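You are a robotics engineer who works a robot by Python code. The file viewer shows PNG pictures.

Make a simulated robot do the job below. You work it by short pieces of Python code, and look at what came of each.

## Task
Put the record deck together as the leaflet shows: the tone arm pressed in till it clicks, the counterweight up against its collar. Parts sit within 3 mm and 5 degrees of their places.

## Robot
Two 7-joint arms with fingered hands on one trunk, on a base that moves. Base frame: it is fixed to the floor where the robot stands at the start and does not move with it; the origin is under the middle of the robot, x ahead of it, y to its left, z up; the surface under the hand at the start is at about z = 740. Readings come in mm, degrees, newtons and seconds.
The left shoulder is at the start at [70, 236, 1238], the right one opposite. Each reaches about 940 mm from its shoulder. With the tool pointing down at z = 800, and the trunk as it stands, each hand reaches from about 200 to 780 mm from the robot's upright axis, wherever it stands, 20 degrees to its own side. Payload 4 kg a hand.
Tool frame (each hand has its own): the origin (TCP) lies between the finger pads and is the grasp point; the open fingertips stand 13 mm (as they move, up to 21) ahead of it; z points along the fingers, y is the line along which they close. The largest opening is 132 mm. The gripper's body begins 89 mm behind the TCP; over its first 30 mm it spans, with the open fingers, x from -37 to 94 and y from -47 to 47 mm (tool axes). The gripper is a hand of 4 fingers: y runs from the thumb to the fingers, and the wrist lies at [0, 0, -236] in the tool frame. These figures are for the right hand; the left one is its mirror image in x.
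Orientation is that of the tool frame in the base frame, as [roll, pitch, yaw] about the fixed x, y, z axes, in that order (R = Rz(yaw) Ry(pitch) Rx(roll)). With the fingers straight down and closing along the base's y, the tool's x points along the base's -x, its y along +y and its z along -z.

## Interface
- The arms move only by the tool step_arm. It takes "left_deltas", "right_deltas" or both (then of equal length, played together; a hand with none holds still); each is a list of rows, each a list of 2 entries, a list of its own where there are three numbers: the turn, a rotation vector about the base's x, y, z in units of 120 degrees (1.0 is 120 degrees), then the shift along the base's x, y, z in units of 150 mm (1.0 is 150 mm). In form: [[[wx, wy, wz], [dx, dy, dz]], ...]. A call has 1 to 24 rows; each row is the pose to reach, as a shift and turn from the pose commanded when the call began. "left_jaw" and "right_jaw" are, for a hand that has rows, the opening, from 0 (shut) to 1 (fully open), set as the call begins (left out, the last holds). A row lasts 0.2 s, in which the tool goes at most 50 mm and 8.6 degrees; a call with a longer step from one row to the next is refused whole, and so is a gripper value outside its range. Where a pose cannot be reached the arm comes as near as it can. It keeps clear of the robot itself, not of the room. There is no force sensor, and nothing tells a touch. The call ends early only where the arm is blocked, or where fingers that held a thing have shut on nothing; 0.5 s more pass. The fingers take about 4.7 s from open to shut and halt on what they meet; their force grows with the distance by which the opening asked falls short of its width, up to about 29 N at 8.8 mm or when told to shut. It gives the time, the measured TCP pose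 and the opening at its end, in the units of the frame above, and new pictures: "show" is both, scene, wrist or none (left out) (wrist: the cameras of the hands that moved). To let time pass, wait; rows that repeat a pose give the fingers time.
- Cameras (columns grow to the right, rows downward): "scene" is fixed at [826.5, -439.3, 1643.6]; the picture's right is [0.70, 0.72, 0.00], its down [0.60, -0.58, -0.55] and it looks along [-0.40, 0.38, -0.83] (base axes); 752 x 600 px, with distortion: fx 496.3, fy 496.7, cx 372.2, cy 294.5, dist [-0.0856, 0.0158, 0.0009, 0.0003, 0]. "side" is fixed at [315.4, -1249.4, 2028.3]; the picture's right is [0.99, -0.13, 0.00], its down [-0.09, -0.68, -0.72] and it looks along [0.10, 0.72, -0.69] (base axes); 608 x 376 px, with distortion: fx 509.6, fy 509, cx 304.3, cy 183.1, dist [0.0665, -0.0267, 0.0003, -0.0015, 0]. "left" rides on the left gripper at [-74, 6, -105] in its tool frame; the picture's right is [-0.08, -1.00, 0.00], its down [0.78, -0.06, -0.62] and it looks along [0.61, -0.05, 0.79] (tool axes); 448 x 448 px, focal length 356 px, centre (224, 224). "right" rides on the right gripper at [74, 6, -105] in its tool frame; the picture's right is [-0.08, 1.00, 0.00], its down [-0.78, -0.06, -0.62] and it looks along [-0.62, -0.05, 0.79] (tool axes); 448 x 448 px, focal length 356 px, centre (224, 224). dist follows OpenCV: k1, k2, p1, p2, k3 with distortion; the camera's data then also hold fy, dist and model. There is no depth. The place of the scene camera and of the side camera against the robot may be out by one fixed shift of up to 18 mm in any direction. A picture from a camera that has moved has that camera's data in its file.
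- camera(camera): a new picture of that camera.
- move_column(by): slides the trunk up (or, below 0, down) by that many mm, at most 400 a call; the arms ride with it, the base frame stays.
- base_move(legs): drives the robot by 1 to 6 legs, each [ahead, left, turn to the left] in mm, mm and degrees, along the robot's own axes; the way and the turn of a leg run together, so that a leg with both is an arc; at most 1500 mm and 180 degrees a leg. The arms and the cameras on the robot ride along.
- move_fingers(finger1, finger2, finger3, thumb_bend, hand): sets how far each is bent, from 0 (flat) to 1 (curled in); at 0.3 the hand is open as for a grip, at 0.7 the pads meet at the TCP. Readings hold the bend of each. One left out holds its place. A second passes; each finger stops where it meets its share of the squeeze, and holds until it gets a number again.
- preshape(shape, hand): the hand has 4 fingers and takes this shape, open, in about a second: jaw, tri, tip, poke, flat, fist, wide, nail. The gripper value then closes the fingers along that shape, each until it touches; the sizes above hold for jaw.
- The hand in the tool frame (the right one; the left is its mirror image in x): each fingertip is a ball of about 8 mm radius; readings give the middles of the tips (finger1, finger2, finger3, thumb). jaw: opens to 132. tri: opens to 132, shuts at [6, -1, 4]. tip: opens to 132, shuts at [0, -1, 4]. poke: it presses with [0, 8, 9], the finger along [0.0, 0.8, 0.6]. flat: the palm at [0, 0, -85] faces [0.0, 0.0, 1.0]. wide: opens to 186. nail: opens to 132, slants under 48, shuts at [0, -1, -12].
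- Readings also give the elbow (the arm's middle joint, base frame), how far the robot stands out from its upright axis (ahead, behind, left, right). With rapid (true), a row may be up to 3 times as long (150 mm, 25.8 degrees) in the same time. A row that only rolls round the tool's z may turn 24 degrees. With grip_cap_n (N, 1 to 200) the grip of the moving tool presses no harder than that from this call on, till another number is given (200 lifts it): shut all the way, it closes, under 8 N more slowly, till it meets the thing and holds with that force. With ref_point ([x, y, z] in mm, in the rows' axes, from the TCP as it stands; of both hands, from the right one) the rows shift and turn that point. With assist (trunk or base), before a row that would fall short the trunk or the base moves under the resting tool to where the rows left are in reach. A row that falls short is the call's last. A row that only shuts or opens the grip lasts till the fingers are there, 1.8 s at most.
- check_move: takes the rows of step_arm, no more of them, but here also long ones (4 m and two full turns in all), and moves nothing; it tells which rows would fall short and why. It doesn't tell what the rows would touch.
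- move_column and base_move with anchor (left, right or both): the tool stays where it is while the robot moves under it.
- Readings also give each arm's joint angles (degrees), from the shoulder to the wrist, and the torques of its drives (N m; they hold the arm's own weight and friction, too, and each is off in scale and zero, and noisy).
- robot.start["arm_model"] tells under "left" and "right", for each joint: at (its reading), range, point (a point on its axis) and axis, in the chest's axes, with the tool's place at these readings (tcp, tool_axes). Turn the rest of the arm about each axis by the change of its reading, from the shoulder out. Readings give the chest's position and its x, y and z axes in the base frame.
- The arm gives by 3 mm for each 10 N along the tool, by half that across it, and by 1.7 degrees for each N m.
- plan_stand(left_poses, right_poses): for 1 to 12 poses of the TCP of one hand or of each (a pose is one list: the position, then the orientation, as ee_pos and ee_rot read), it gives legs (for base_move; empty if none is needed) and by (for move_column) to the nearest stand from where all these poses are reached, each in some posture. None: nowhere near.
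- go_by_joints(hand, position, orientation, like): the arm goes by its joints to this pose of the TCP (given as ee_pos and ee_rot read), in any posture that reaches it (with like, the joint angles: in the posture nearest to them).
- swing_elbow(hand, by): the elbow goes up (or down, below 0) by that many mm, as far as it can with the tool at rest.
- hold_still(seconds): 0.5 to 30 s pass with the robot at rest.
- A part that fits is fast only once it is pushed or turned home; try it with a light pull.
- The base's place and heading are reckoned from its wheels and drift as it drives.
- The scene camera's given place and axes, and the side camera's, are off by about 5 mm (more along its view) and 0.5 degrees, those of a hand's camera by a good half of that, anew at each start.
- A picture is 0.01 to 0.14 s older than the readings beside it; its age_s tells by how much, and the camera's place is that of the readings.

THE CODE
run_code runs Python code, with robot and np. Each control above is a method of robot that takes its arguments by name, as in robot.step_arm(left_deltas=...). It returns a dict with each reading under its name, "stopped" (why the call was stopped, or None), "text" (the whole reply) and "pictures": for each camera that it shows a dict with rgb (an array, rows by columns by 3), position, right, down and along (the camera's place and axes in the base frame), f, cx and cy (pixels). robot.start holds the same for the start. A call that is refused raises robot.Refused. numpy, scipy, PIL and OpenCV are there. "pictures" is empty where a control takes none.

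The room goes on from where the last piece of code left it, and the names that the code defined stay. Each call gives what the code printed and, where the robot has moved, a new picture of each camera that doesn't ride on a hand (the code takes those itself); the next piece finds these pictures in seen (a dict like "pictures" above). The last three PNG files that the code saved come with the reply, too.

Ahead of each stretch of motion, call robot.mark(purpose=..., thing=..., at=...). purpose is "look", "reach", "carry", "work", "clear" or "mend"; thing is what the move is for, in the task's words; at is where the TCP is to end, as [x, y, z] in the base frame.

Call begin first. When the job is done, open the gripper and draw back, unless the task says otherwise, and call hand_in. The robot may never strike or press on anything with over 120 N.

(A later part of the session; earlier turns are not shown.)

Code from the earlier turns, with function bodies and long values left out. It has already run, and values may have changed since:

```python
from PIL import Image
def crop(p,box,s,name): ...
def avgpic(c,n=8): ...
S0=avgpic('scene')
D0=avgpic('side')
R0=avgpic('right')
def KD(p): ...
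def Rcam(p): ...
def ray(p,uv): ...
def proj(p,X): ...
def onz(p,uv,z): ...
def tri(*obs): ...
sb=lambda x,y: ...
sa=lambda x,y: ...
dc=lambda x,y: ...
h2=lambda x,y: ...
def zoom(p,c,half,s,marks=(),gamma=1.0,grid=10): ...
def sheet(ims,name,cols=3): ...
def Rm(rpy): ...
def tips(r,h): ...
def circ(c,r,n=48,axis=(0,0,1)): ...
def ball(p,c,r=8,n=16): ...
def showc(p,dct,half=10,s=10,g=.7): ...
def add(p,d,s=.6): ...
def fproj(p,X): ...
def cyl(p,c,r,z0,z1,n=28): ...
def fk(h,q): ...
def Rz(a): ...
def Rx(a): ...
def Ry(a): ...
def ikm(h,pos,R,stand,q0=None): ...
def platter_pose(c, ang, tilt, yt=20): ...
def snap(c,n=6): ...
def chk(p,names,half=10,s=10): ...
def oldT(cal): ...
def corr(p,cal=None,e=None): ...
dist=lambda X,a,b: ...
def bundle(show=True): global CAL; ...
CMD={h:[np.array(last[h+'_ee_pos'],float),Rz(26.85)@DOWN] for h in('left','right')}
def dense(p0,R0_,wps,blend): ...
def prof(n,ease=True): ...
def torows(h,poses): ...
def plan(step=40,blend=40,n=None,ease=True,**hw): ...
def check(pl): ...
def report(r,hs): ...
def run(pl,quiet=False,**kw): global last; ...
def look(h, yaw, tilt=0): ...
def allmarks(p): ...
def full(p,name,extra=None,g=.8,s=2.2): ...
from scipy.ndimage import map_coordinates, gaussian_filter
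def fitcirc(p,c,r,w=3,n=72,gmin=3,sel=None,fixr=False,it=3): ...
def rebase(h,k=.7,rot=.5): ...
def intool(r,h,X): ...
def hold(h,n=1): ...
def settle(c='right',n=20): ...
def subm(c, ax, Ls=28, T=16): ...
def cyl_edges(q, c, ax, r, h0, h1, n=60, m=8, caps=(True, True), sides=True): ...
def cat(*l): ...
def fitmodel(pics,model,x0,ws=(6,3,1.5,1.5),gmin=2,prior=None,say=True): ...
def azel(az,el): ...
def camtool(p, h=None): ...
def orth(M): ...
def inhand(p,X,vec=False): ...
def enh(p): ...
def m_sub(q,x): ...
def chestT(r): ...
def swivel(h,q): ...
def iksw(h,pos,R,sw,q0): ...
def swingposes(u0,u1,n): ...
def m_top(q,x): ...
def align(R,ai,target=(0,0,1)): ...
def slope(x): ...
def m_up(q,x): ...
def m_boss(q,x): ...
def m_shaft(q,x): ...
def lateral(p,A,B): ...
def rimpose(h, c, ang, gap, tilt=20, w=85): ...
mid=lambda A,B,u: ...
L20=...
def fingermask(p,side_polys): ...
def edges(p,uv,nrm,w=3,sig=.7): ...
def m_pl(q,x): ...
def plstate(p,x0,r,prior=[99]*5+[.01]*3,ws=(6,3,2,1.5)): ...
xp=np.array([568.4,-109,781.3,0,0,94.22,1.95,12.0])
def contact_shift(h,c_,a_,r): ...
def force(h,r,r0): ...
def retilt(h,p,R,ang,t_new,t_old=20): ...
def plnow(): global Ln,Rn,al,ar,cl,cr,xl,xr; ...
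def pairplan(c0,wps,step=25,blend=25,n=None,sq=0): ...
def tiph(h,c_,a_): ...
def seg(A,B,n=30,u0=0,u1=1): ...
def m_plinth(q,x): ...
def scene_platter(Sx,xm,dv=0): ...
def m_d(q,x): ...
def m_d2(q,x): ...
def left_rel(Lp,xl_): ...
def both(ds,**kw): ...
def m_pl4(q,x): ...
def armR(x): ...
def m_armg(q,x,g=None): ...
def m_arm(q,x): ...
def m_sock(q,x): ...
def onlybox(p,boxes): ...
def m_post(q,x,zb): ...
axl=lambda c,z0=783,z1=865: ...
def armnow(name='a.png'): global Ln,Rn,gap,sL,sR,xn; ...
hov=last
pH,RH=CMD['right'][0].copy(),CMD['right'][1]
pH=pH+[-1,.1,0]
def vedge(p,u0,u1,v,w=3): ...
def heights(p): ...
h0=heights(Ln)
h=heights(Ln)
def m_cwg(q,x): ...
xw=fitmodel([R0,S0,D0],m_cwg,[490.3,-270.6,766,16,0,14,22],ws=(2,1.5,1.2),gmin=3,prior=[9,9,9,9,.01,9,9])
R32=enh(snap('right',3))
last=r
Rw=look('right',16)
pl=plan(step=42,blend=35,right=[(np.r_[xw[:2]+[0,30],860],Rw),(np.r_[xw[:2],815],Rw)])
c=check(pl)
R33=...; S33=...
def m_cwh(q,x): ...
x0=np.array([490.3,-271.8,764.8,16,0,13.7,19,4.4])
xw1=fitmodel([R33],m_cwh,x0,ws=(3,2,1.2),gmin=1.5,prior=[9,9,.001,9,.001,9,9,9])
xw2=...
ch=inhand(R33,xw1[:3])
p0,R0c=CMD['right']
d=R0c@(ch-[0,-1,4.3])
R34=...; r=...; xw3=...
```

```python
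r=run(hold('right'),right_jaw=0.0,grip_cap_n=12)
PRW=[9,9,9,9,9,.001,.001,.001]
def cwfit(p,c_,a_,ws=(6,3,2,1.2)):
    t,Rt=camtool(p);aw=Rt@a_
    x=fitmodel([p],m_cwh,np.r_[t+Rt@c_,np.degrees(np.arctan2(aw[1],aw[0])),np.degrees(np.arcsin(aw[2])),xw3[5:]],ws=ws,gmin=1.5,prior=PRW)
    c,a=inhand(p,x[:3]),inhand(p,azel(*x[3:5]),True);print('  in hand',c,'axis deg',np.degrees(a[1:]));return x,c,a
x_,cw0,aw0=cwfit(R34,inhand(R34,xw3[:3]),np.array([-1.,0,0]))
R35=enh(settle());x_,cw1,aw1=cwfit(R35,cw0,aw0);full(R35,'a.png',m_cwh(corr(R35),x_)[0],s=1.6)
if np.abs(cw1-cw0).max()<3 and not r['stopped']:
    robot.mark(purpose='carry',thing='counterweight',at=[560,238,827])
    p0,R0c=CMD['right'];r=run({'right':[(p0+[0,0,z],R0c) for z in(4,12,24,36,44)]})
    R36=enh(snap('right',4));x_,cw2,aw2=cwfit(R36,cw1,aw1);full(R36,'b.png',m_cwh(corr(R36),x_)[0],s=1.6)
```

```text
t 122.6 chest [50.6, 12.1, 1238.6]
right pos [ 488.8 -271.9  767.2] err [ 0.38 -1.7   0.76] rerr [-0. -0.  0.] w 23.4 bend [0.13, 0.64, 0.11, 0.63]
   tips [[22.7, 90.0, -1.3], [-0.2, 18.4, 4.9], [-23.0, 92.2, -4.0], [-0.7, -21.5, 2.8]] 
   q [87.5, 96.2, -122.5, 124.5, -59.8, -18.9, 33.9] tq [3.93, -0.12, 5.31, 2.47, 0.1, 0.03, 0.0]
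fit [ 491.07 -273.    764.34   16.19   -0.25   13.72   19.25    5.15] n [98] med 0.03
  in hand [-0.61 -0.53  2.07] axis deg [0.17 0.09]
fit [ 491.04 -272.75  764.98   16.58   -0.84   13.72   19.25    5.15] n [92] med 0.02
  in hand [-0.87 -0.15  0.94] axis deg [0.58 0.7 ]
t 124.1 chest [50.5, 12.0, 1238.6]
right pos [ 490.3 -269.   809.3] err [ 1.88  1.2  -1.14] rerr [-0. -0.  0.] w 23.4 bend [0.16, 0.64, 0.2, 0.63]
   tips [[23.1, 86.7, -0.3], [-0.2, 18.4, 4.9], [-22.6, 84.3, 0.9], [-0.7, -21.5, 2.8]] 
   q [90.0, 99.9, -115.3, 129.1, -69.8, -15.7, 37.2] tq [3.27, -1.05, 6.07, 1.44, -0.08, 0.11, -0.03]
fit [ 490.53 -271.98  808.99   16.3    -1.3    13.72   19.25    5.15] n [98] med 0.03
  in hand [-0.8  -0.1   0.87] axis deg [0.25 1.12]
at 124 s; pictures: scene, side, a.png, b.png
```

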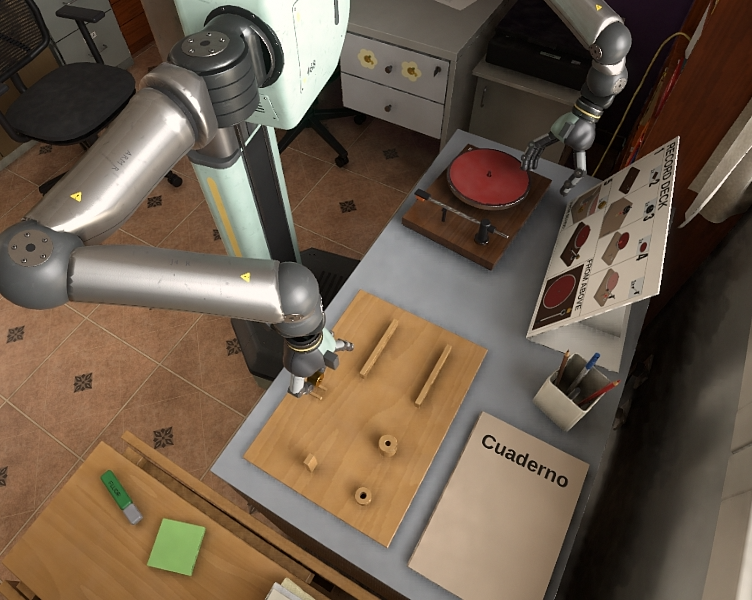

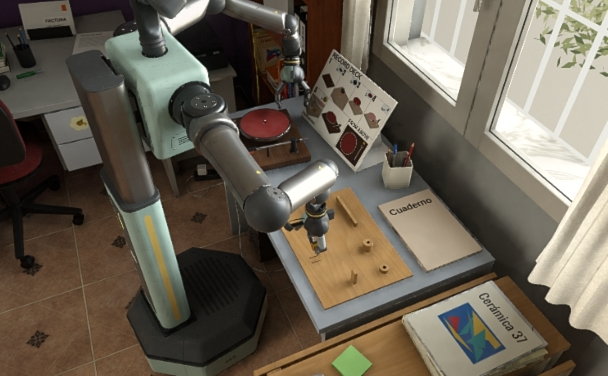

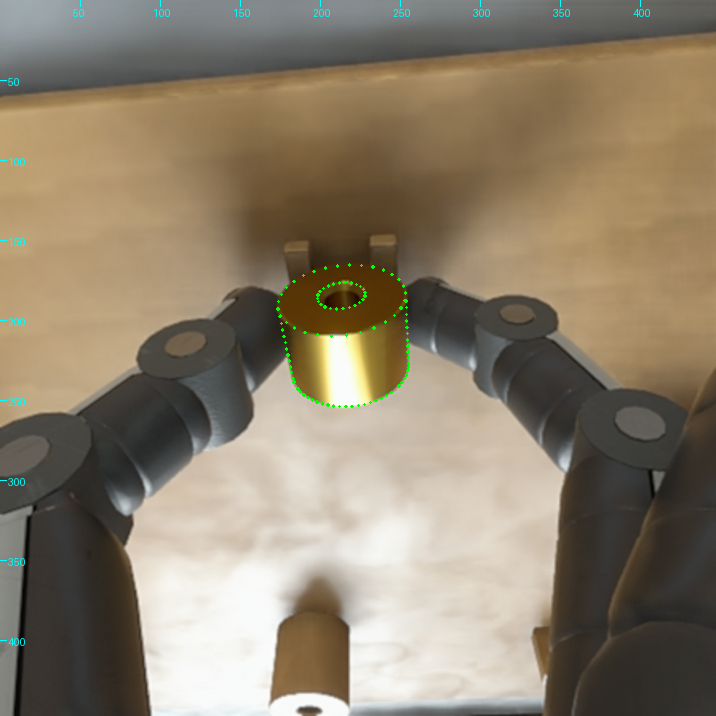

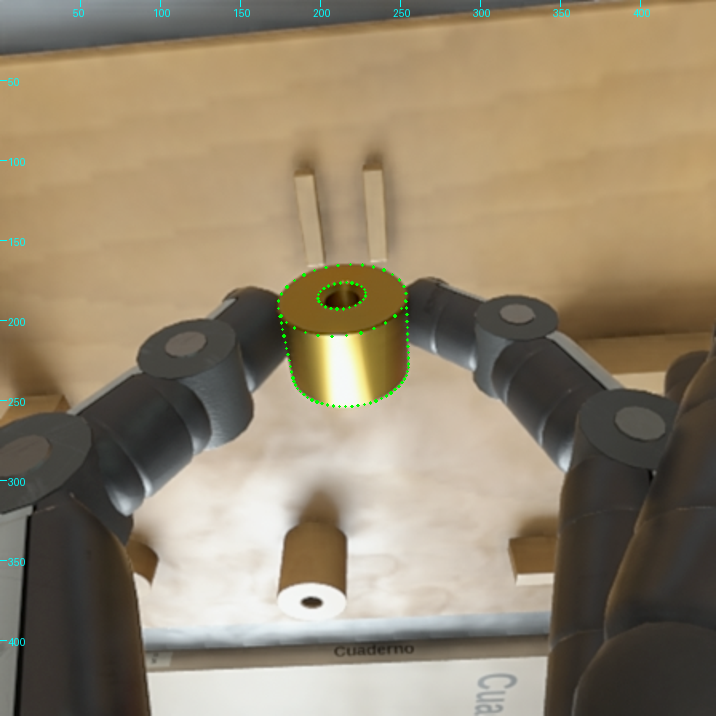

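```python
x32=fitmodel([R32],m_arm,[483.5,223,835.5,10.3,2,0],ws=(5,3,2,1.5),gmin=1.5,prior=[9,9,9,9,1,1])
S33['_f']=gaussian_filter(S33['rgb'].astype(float),(.5,.5,0))
sheet([zoom(S33,(465,218),(58,36),10,fproj(corr(S33),np.array([[483.6,224.7,823.5]])+np.outer(np.arange(-180,60,6),azel(10.65,0))),.6)],'c.png',1)
ya=10.5;sd_=azel(ya,0);Rc=align(look('right',ya),aw2,sd_)
cwt=np.array([483.4,223.5,824.3])+73*sd_;tg=cwt-Rc@cw2-[.8,-.3,.5]
pl=plan(step=32,blend=22,right=[(np.array([505,-180,850]),Rc),(tg+[3,-8,40],Rc),(tg,Rc)]);c=check(pl)
if 'every row is in reach' in c['text']:
    r=run(pl);print(r['right_elbow'])
    R37=enh(snap('right',4));L37=enh(snap('left',6));S37=snap('scene',6)
    x37,cw3,aw3=cwfit(R37,cw2,aw2);full(R37,'a.png',m_cwh(corr(R37),x37)[0]);zoom(L37,(265,275),(75,50),8,(),.7).save('b.png')
```

```text
fit [483.43 223.1  836.84  10.89   1.84  -0.1 ] n [117] med 0.10
21 rows; every row is in reach
right fingertips at the last pose, as now bent (base frame): [[516.0, 318.0, 825.0], [550.0, 255.0, 820.0], [561.0, 323.0, 825.0], [557.0, 216.0, 822.0]]
t 129.2 chest [50.7, 15.0, 1231.2]
right pos [553.5 237.  826.7] err [-0.06 -0.06  2.05] rerr [0.19 0.06 0.16] w 23.3 bend [0.16, 0.64, 0.24, 0.63]
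   tips [[23.1, 86.7, -0.3], [-0.2, 18.4, 4.9], [-23.6, 79.8, 2.7], [-0.7, -21.5, 2.8]] 
   q [94.3, 8.9, -113.9, 81.7, -67.2, 6.1, 89.9] tq [21.4, -0.28, 6.89, -0.83, 0.06, -0.14, 0.0]
[538.0, -32.9, 1242.1]
fit [553.98 237.14 827.21  11.03   0.57  13.72  19.25   5.15] n [94] med 0.05
  in hand [-0.4   0.08  0.12] axis deg [0.62 0.39]
at 129 s; pictures: scene, side, c.png, a.png, b.png
```

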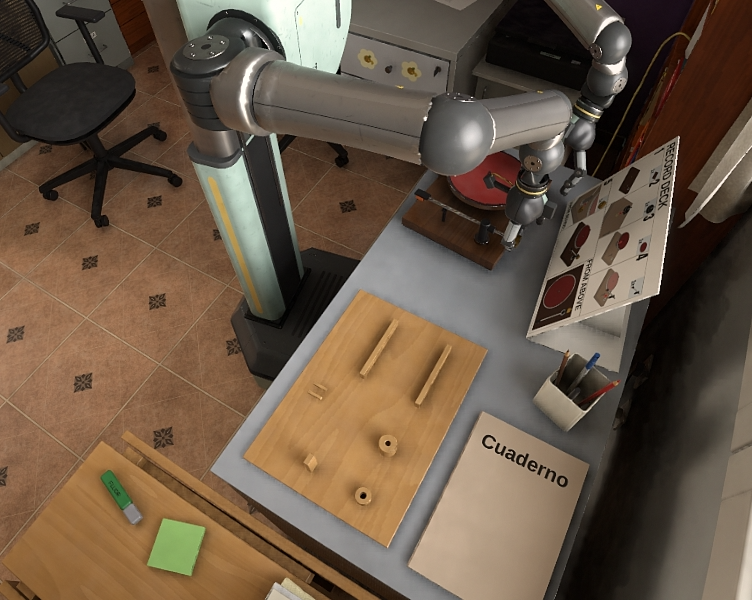

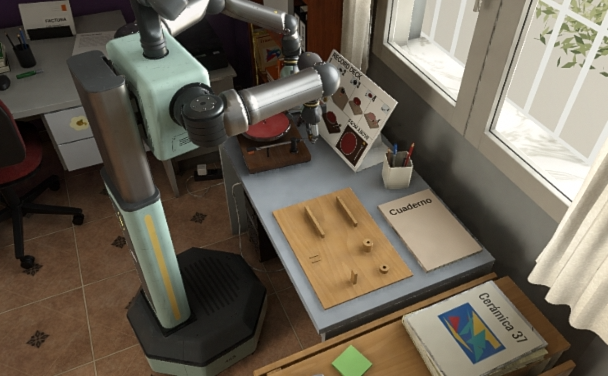

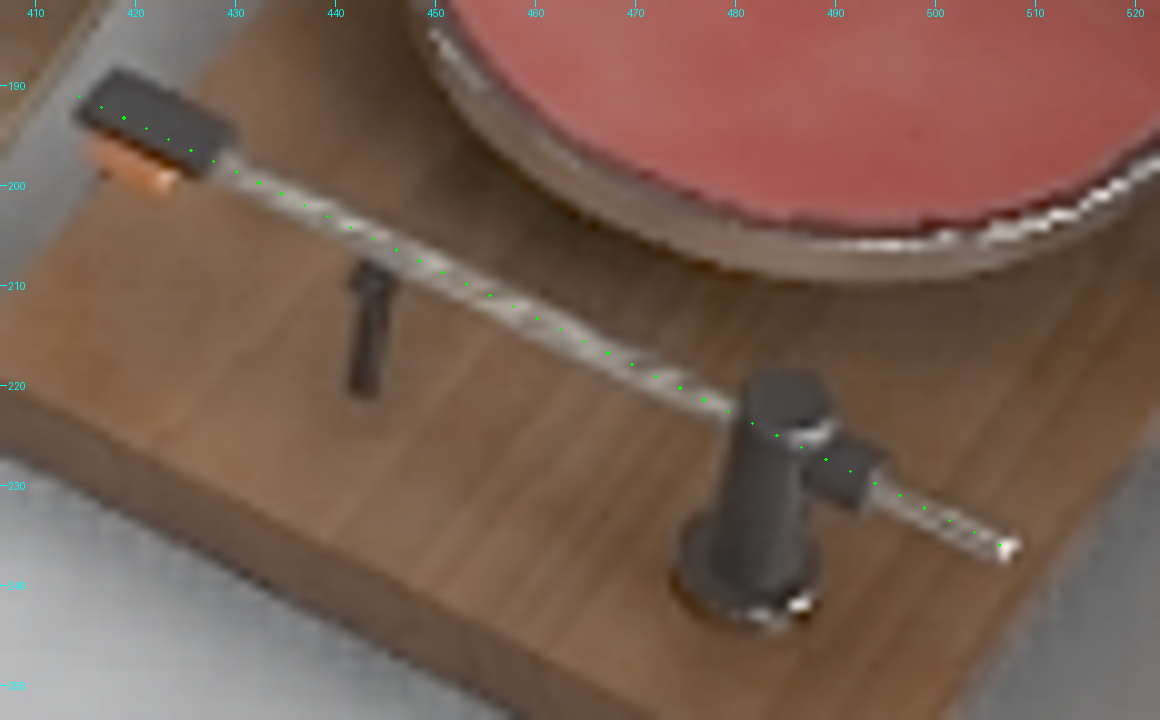

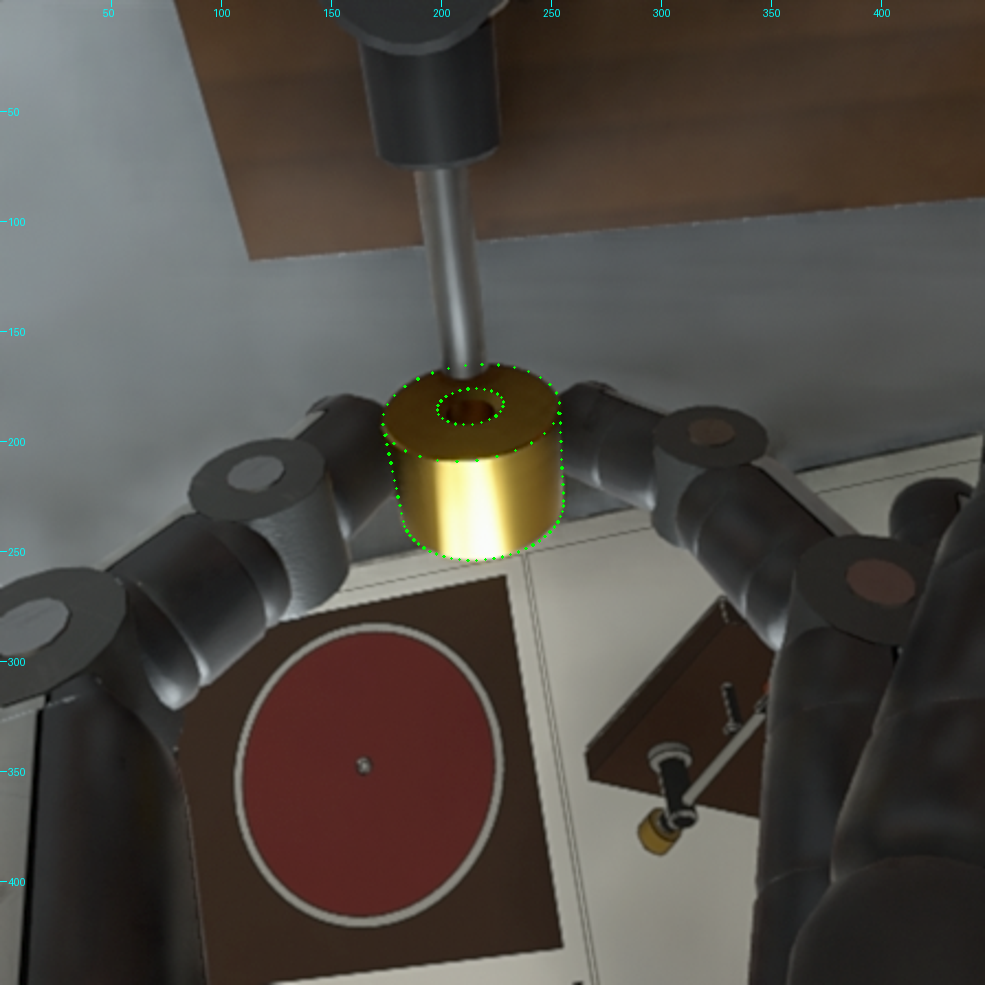

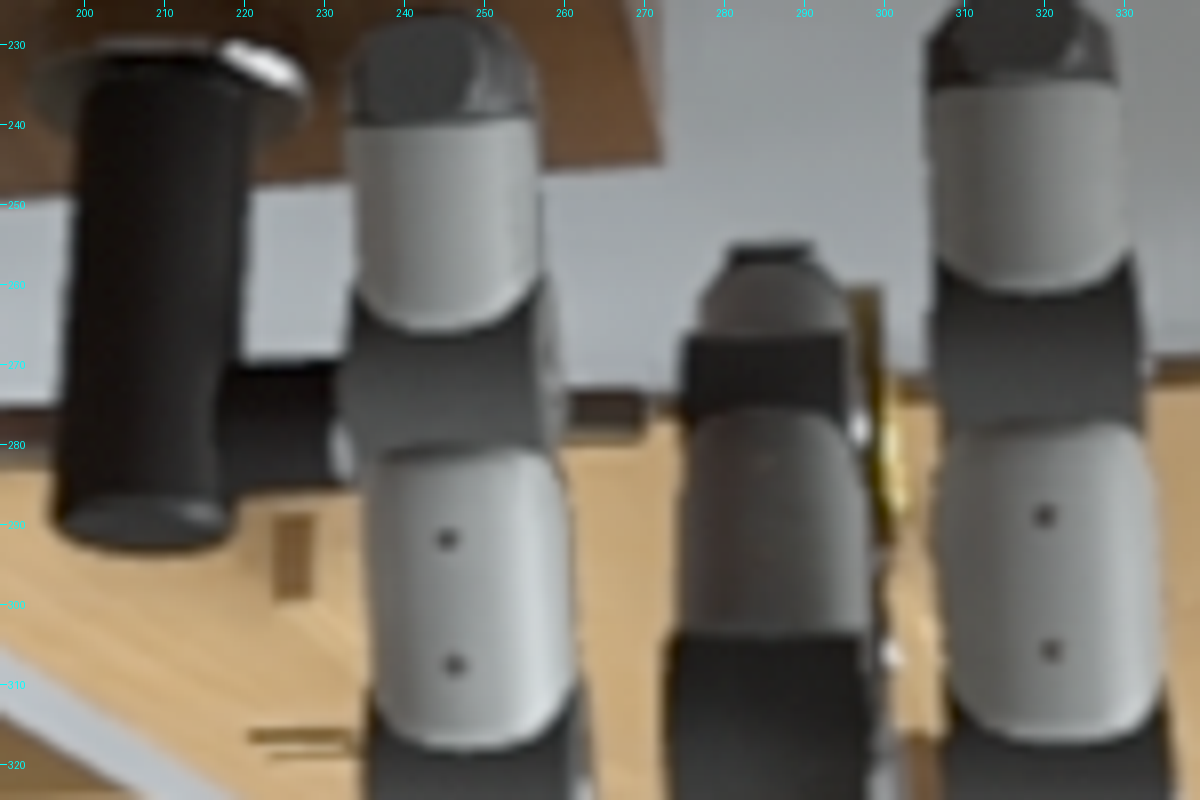

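```python
ql=corr(L37)
def zat(q,uv,y0=223.5):
    n=azel(ya+90,0);d=ray(q,uv);return q['position']+d*((np.array([483.4,y0,0])-q['position'])@n)/(d@n)
eb,et=vedge(L37,296,299,260.2,2),vedge(L37,299.5,301.5,292.5,2)
sb_,st_=vedge(L37,262,269,273,1.5),vedge(L37,262,269,279.6,1.5);cb,ct=vedge(L37,223,230,269.5,2),vedge(L37,221,229,285.6,2)
print(eb,et,sb_,st_,cb,ct)
W=zat(ql,(298.5,(eb+et)/2));print(W,zat(ql,(265,(sb_+st_)/2)),zat(ql,(225.5,(cb+ct)/2)),'dia',(et-eb)*((W-ql['position'])@ql['along'])/356.5)
def m_stub(q,x,z):
    ax=azel(x[2],0);c=np.r_[x[:2],z];return cat(cyl_edges(q,c,ax,x[3],13,21.8,n=14,m=8,caps=(False,True)),cyl_edges(q,c,ax,x[4],27,52,m=20,caps=(False,False)))
zs=x37[2]-1
xs=fitmodel([R37],lambda q,x:m_stub(q,x,zs),[483,223.5,10.6,7.5,3],ws=(8,4,2,1.2),gmin=1.5,prior=[9,9,.3,9,9])
a37=azel(*x37[3:5]);front=x37[:3]-10.1*a37;rel_=(front-np.r_[xs[:2],zs])@Rz(xs[2]);print('front face in stub frame',rel_)
sheet([zoom(R37,(208,120),(50,110),3.6,fproj(corr(R37),cat(m_stub(corr(R37),xs,zs),m_cwh(corr(R37),x37))[0]),.7,20),zoom(L37,(285,277),(28,28),14,[(297,eb),(300.5,et),(265,sb_),(265,st_)],.8)],'a.png',2)
```

```text
260.34764212300956 292.73233118928476 273.0440837659016 280.3067526453891 269.65780883622506 286.29200974682226
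[564.16 238.47 824.77] [536.22 233.29 823.87] [501.79 226.91 823.82] dia 27.482932744142552
fit [484.34 223.7   10.45   7.75   0.72] n [60] med 0.05
front face in stub frame [60.83  0.49  0.9 ]
at 129 s; pictures: a.png
```

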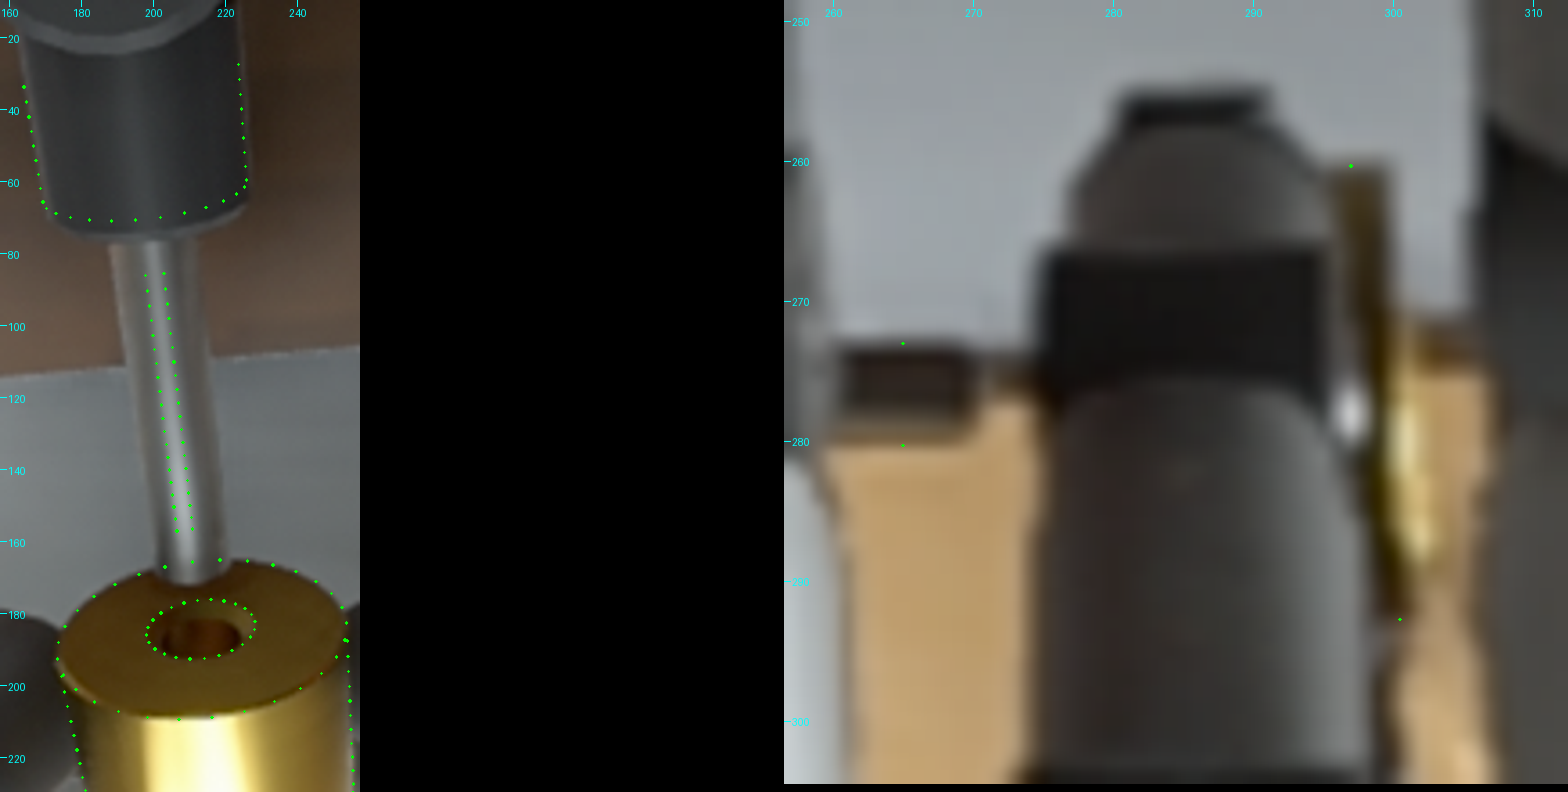

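```python
hov=last;sd_=azel(10.55,0);ln=azel(100.55,0);pW,RW=CMD['right'][0]-.45*ln+[0,0,-1],CMD['right'][1]
robot.mark(purpose='work',thing='counterweight',at=[float(v) for v in pW-39*sd_])
r=run({'right':[(pW-s*sd_,RW) for s in(1,3,6,9,12,14)]})
def cwnow():
    global Rn,Ln,xn
    Rn=enh(snap('right',4));Ln=enh(snap('left',4));xn,c_,a_=cwfit(Rn,cw3,aw3);print('F',force('right',last,hov))
    sheet([zoom(Rn,(212,165),(80,100),3.5,(),.7,20),zoom(Ln,(250,265),(60,50),7,(),.7)],'a.png',2);return c_,a_
c_,a_=cwnow()
if np.abs(c_-cw3).max()<1.5 and np.degrees(np.abs(a_-aw3).max())<2.5:
    r=run({'right':[(pW-s*sd_,RW) for s in(17,22,27,32,35,37)]});c_,a_=cwnow()
```

```text
t 130.6 chest [50.6, 15.1, 1231.3]
right pos [540.8 234.3 825.6] err [0.93 0.25 1.95] rerr [0.19 0.06 0.16] w 23.3 bend [0.16, 0.64, 0.24, 0.63]
   tips [[23.1, 86.7, -0.3], [-0.2, 18.4, 4.9], [-23.6, 79.8, 2.7], [-0.7, -21.5, 2.8]] 
   q [94.0, 9.4, -113.3, 84.5, -67.5, 4.7, 92.0] tq [20.3, 0.15, 6.49, -0.73, -0.03, 0.01, -0.07]
fit [539.62 233.9  826.02  10.47   0.22  13.72  19.25   5.15] n [86] med 0.03
  in hand [-0.34  0.13 -0.04] axis deg [0.12 0.84]
F [0.42 0.41 1.45]
t 132.1 chest [50.5, 15.2, 1231.3]
right pos [517.9 228.6 824.4] err [ 0.64 -1.24  0.75] rerr [0.19 0.06 0.16] w 23.7 bend [0.16, 0.64, 0.24, 0.63]
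   tips [[23.1, 86.7, -0.3], [-0.2, 18.4, 4.9], [-23.6, 79.8, 2.7], [-0.7, -21.5, 2.8]] 
   q [93.7, 9.9, -112.2, 89.2, -68.3, 2.5, 95.7] tq [19.91, 0.51, 6.19, -0.26, -0.24, 0.05, 0.02]
fit [518.51 229.08 824.79   9.3    0.76  13.72  19.25   5.15] n [67] med 0.02
  in hand [-0.95  0.25  0.87] axis deg [-1.12  0.36]
F [0.51 1.16 1.78]
at 132 s; pictures: scene, side, a.png
```

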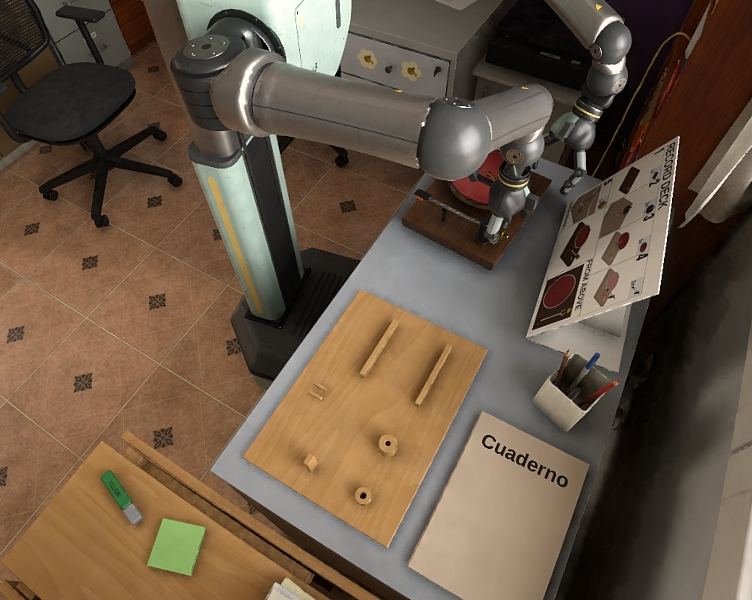

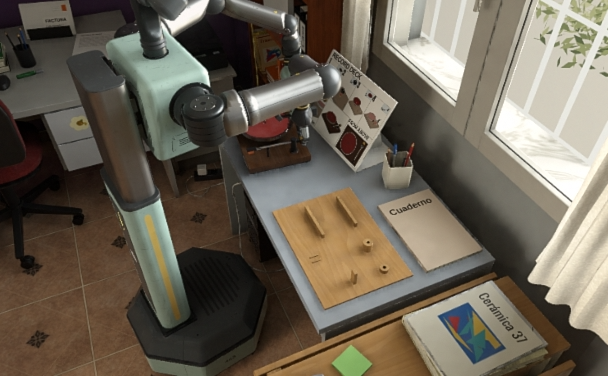

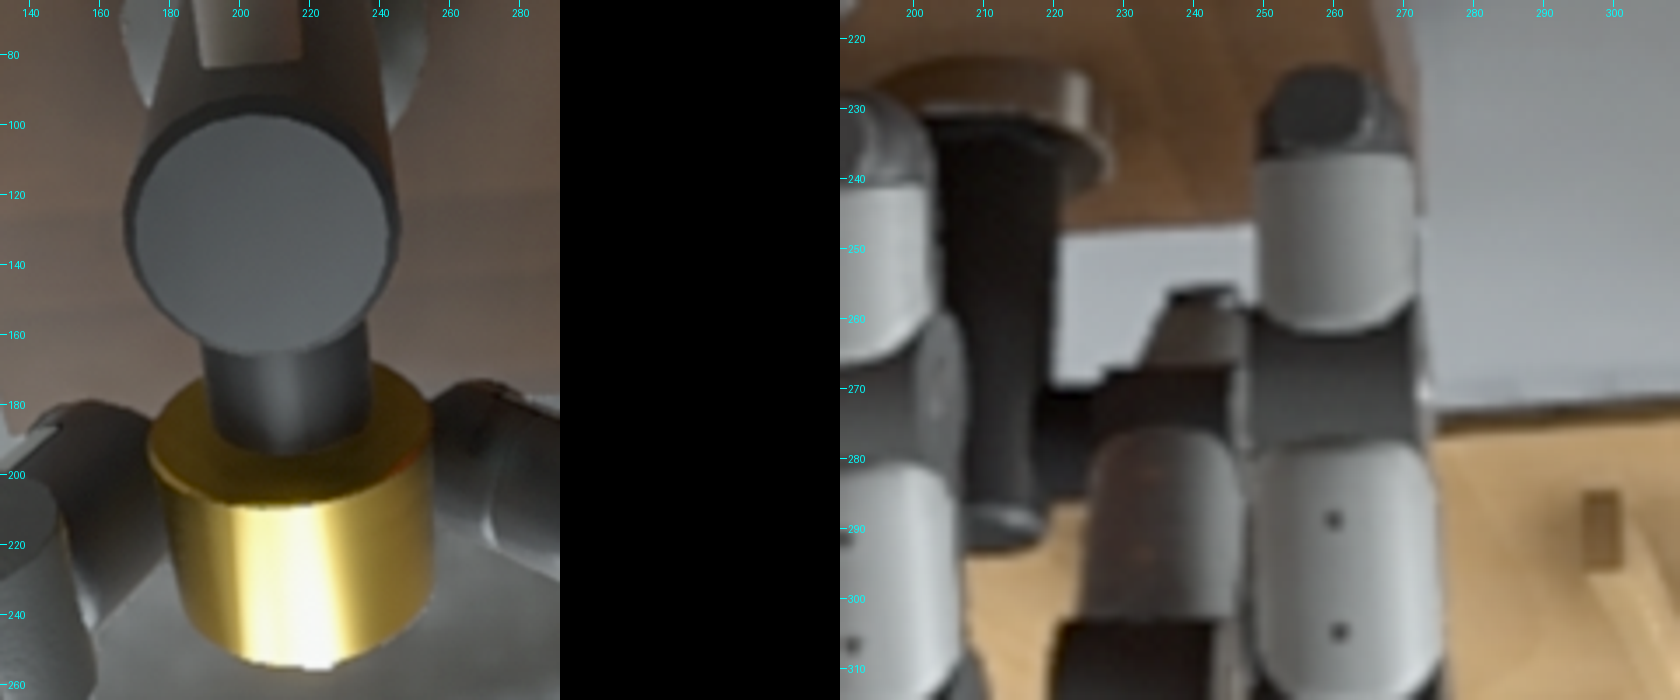

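```python
def collar_v(p): return vedge(p,208,218,195.5,4),vedge(p,200,212,98,6)
v0=collar_v(Rn)
r=run({'right':[(pW-s*sd_,RW) for s in(38.5,40,41.3)]});c_,a_=cwnow();print(v0,collar_v(Rn))
```

```text
t 133.2 chest [52.7, 15.0, 1231.7]
right pos [515.2 229.3 825.4] err [2.16 0.25 1.75] rerr [ 0.21 -0.04  0.06] w 23.6 bend [0.16, 0.64, 0.24, 0.63]
   tips [[23.1, 86.7, -0.3], [-0.2, 18.4, 4.9], [-23.6, 79.8, 2.7], [-0.7, -21.5, 2.8]] 
   q [93.7, 9.9, -112.0, 89.7, -68.5, 2.2, 96.2] tq [18.41, -1.7, 6.96, 1.34, 0.03, 0.96, -0.02]
fit [517.5  230.26 824.67   9.93   0.49  13.72  19.25   5.15] n [67] med 0.01
  in hand [-1.42  0.17  1.18] axis deg [-0.44  0.69]
F [4.63 1.39 1.29]
(np.float64(194.82304257020326), np.float64(97.53024979030624)) (np.float64(192.3270402164856), np.float64(102.12492185238827))
at 133 s; pictures: scene, side, a.png
```

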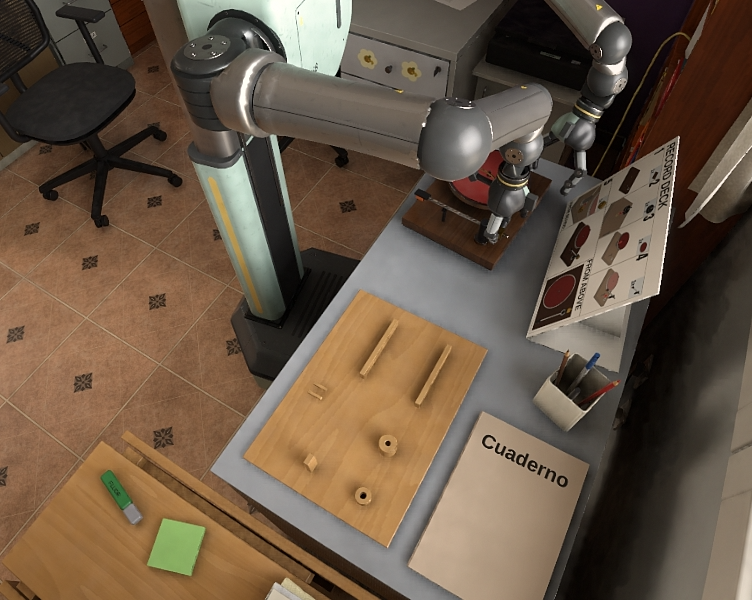

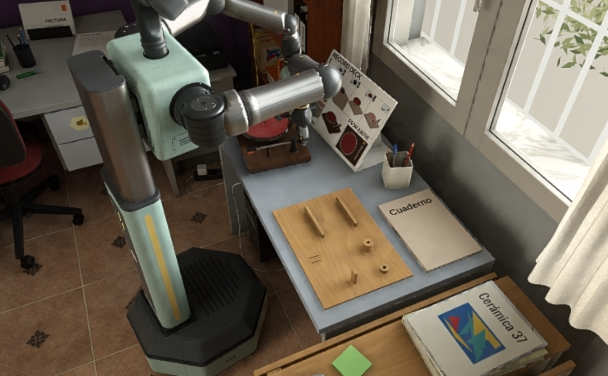

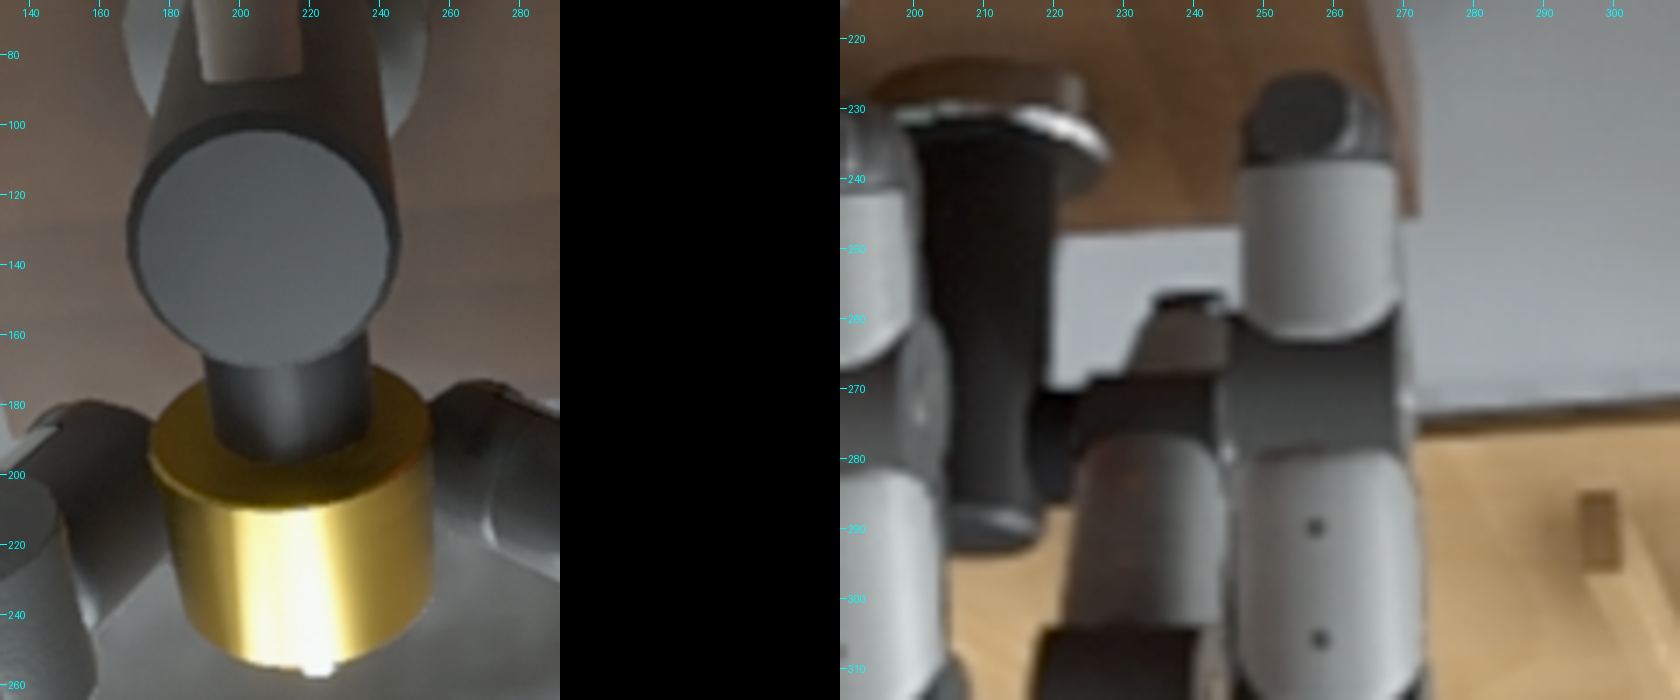

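```python
q=corr(Rn);t,Rt=camtool(Rn)
xa_=fitmodel([Rn],m_arm,np.r_[xn[:3]-33*sd_+[0,0,10.5],10.6,2,0],ws=(6,3,2,1.5),gmin=1.5,prior=[9,9,9,9,1,1])
print('weight centre from the pivot',(xn[:3]-xa_[:3])@Rz(10.55))
an=azel(*xn[3:5])
ims=[zoom(Rn,(213,190),(45,30),10,fproj(q,cyl_edges(q,xn[:3]-(10.1+g)*an,an,7.6,-5,-.5,n=14,m=2,caps=(False,True))[0]),.55) for g in(0,2)]
sheet(ims,'a.png',1)
```

```text
fit [484.07 224.57 838.08  10.32   2.47   0.32] n [91] med 0.07
weight centre from the pivot [ 33.91  -0.53 -13.41]
at 133 s; pictures: a.png
```

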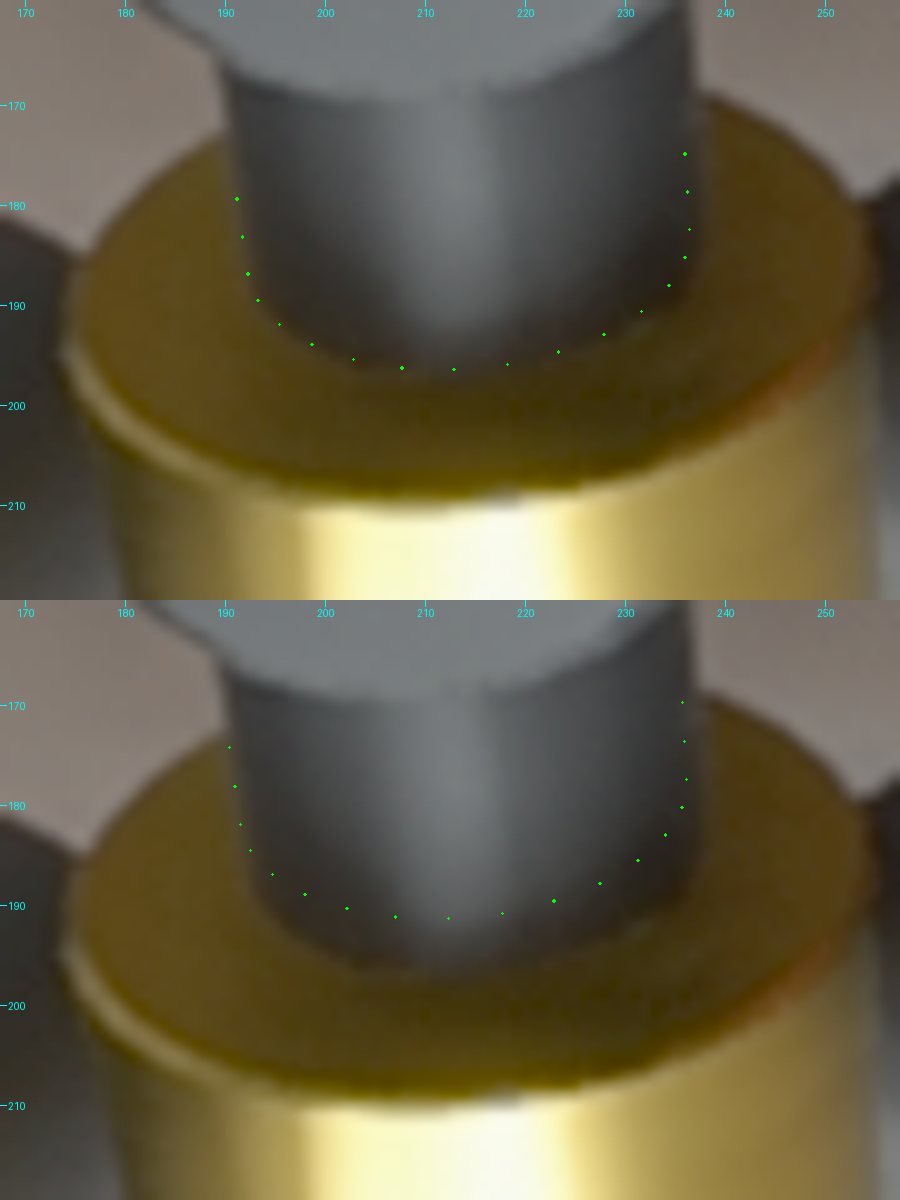

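```python
p0,R0c=CMD['right'];endR=np.array([500,-60,960.])
robot.mark(purpose='clear',thing='counterweight',at=[float(v) for v in endR])
r=run(hold('right'),right_jaw=.36,quiet=True)
r=run({'right':[(p0+[0,0,z],R0c) for z in(6,20,42)]},quiet=True)
R40=enh(snap('right',3))
pl=plan(step=42,blend=30,right=[(p0+[0,-25,100],R0c),(endR,look('right',16))]);c=check(pl)
r=run(pl,right_jaw=1.0)
L41=enh(settle('left'));S41=snap('scene',6);D41=snap('side',6)
zoom(L41,(180,260),(110,50),6,(),.7,0).rotate(180).save('a.png');zoom(S41,(478,205),(85,72),6,(),.7,0).save('b.png');full(R40,'c.png',np.zeros((1,3)),s=1.8)
fitmodel([S41],m_pl4,[0,0,0],ws=(2,1.5))
fitmodel([S41,D41,L41],m_pl,np.r_[387.6,363.5,816,0,0,xp[5:]],ws=(3,2,1.5),gmin=3,prior=[9,9,9,9,9,.01,.01,.01])
```

```text
11 rows; every row is in reach
right fingertips at the last pose, as now bent (base frame): [[451.0, 28.0, 969.0], [491.0, -30.0, 955.0], [494.0, 44.0, 973.0], [509.0, -93.0, 957.0]]
t 139.3 chest [50.0, 13.1, 1234.1]
right pos [499.9 -61.8 961.9] err [-0.1 -1.8  1.9] rerr [ 0.22 -0.04  0.  ] w 131.8 bend [0.03, 0.3, 0.02, 0.3]
   tips [[23.0, 99.5, -9.3], [-0.4, 73.8, 5.7], [-22.6, 102.2, -12.2], [-0.3, -75.3, 4.6]] 
   q [125.2, 59.1, -122.0, 138.6, -76.3, 10.4, 86.7] tq [11.44, -6.89, 5.29, -1.58, 0.19, 0.08, -0.02]
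fit [ 0.41 -0.74  0.39] n [95] med 0.21
fit [388.18 364.36 816.26   0.66  -0.34  94.22   1.95  12.  ] n [217, 84, 117] med 0.24
at 139 s; pictures: scene, side, a.png, b.png, c.png
```

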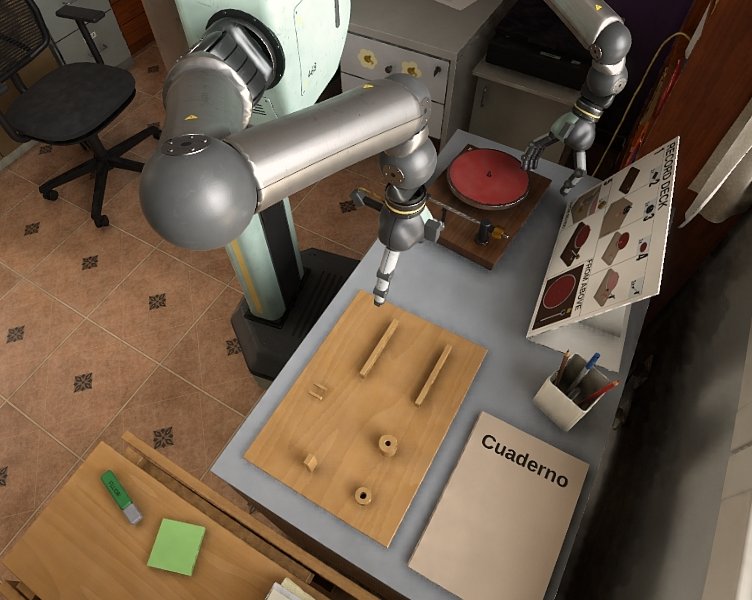

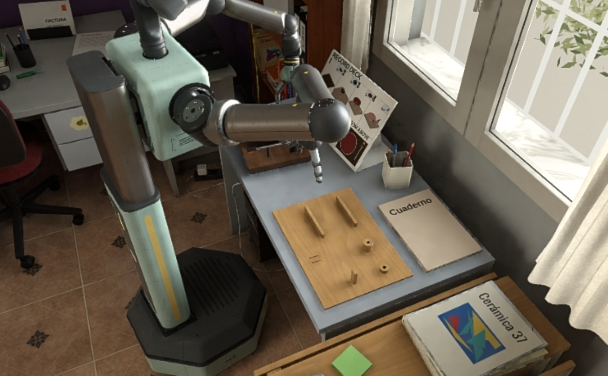

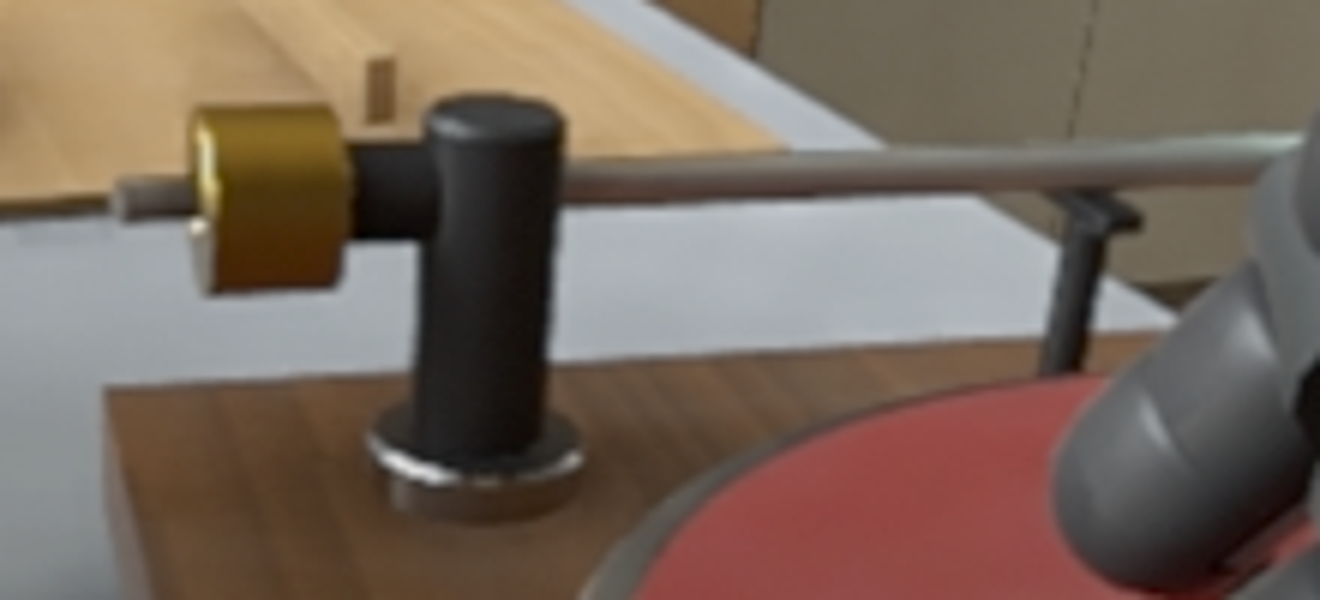

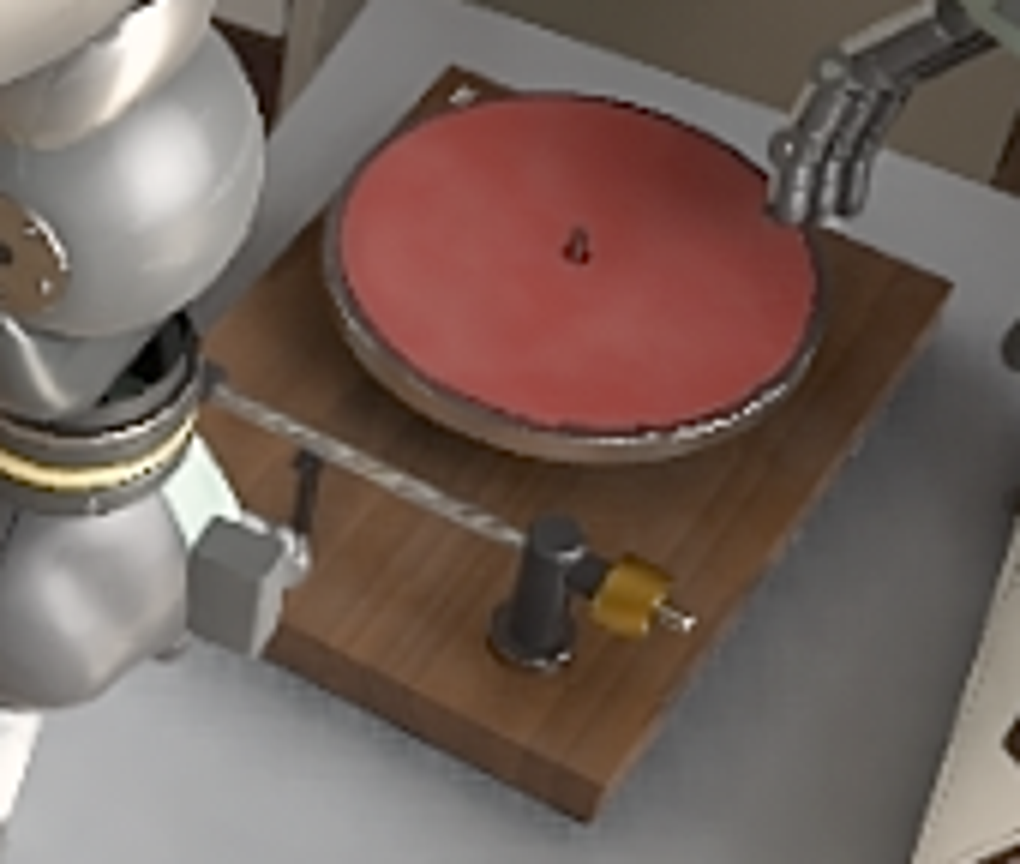

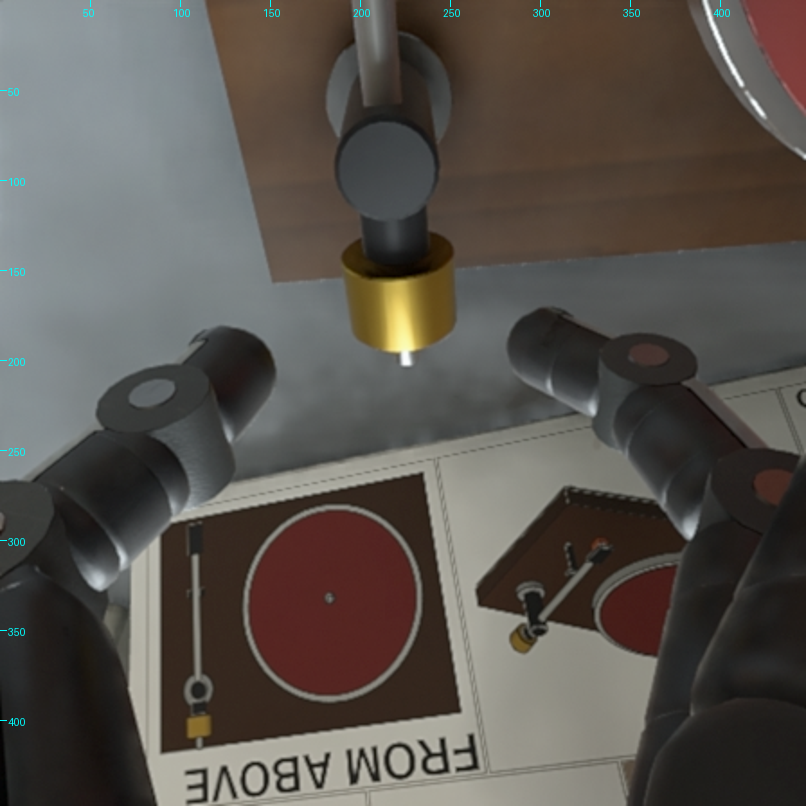

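```python
l0,RL0=CMD['left'];endL=np.array([400,440,1000.])
pl=plan(step=40,blend=30,left=[(l0+[-15,0,60],RL0),(endL,RL0)]);c=check(pl)
if 'every row is in reach' in c['text']:
    robot.mark(purpose='clear',thing='record deck',at=[float(v) for v in endL])
    r=run(pl,left_jaw=1.0)
    L42=settle('left');S42=snap('scene',6)
    zoom(L42,(224,160),(224,160),2.4,(),.7,0).rotate(180).save('a.png')
    d=np.abs(S42['rgb'].astype(int)-S0['rgb']).sum(2)
    Image.fromarray(np.clip(d*2,0,255).astype(np.uint8)).save('b.png')
```

```text
7 rows; every row is in reach
left fingertips at the last pose, as now bent (base frame): [[352.0, 463.0, 986.0], [350.0, 442.0, 996.0], [348.0, 422.0, 1006.0], [452.0, 432.0, 998.0]]
t 141.2 chest [50.5, 12.8, 1233.3]
left pos [ 399.4  440.5 1000.9] err [-0.6  0.5  0.9] rerr [-0.09  0.1  -0.04] w 132.1 bend [0.3, 0.3, 0.3, 0.24]
   tips [[-22.7, 74.1, 5.1], [0.1, 74.2, 5.1], [23.1, 74.2, 5.0], [0.2, -76.2, 4.5]] 
   q [114.4, 46.1, -116.5, 94.0, -73.5, 40.3, -74.3] tq [20.0, -5.4, 12.14, -1.19, 0.08, 0.5, -0.1]
at 141 s; pictures: scene, side, a.png, b.png
```

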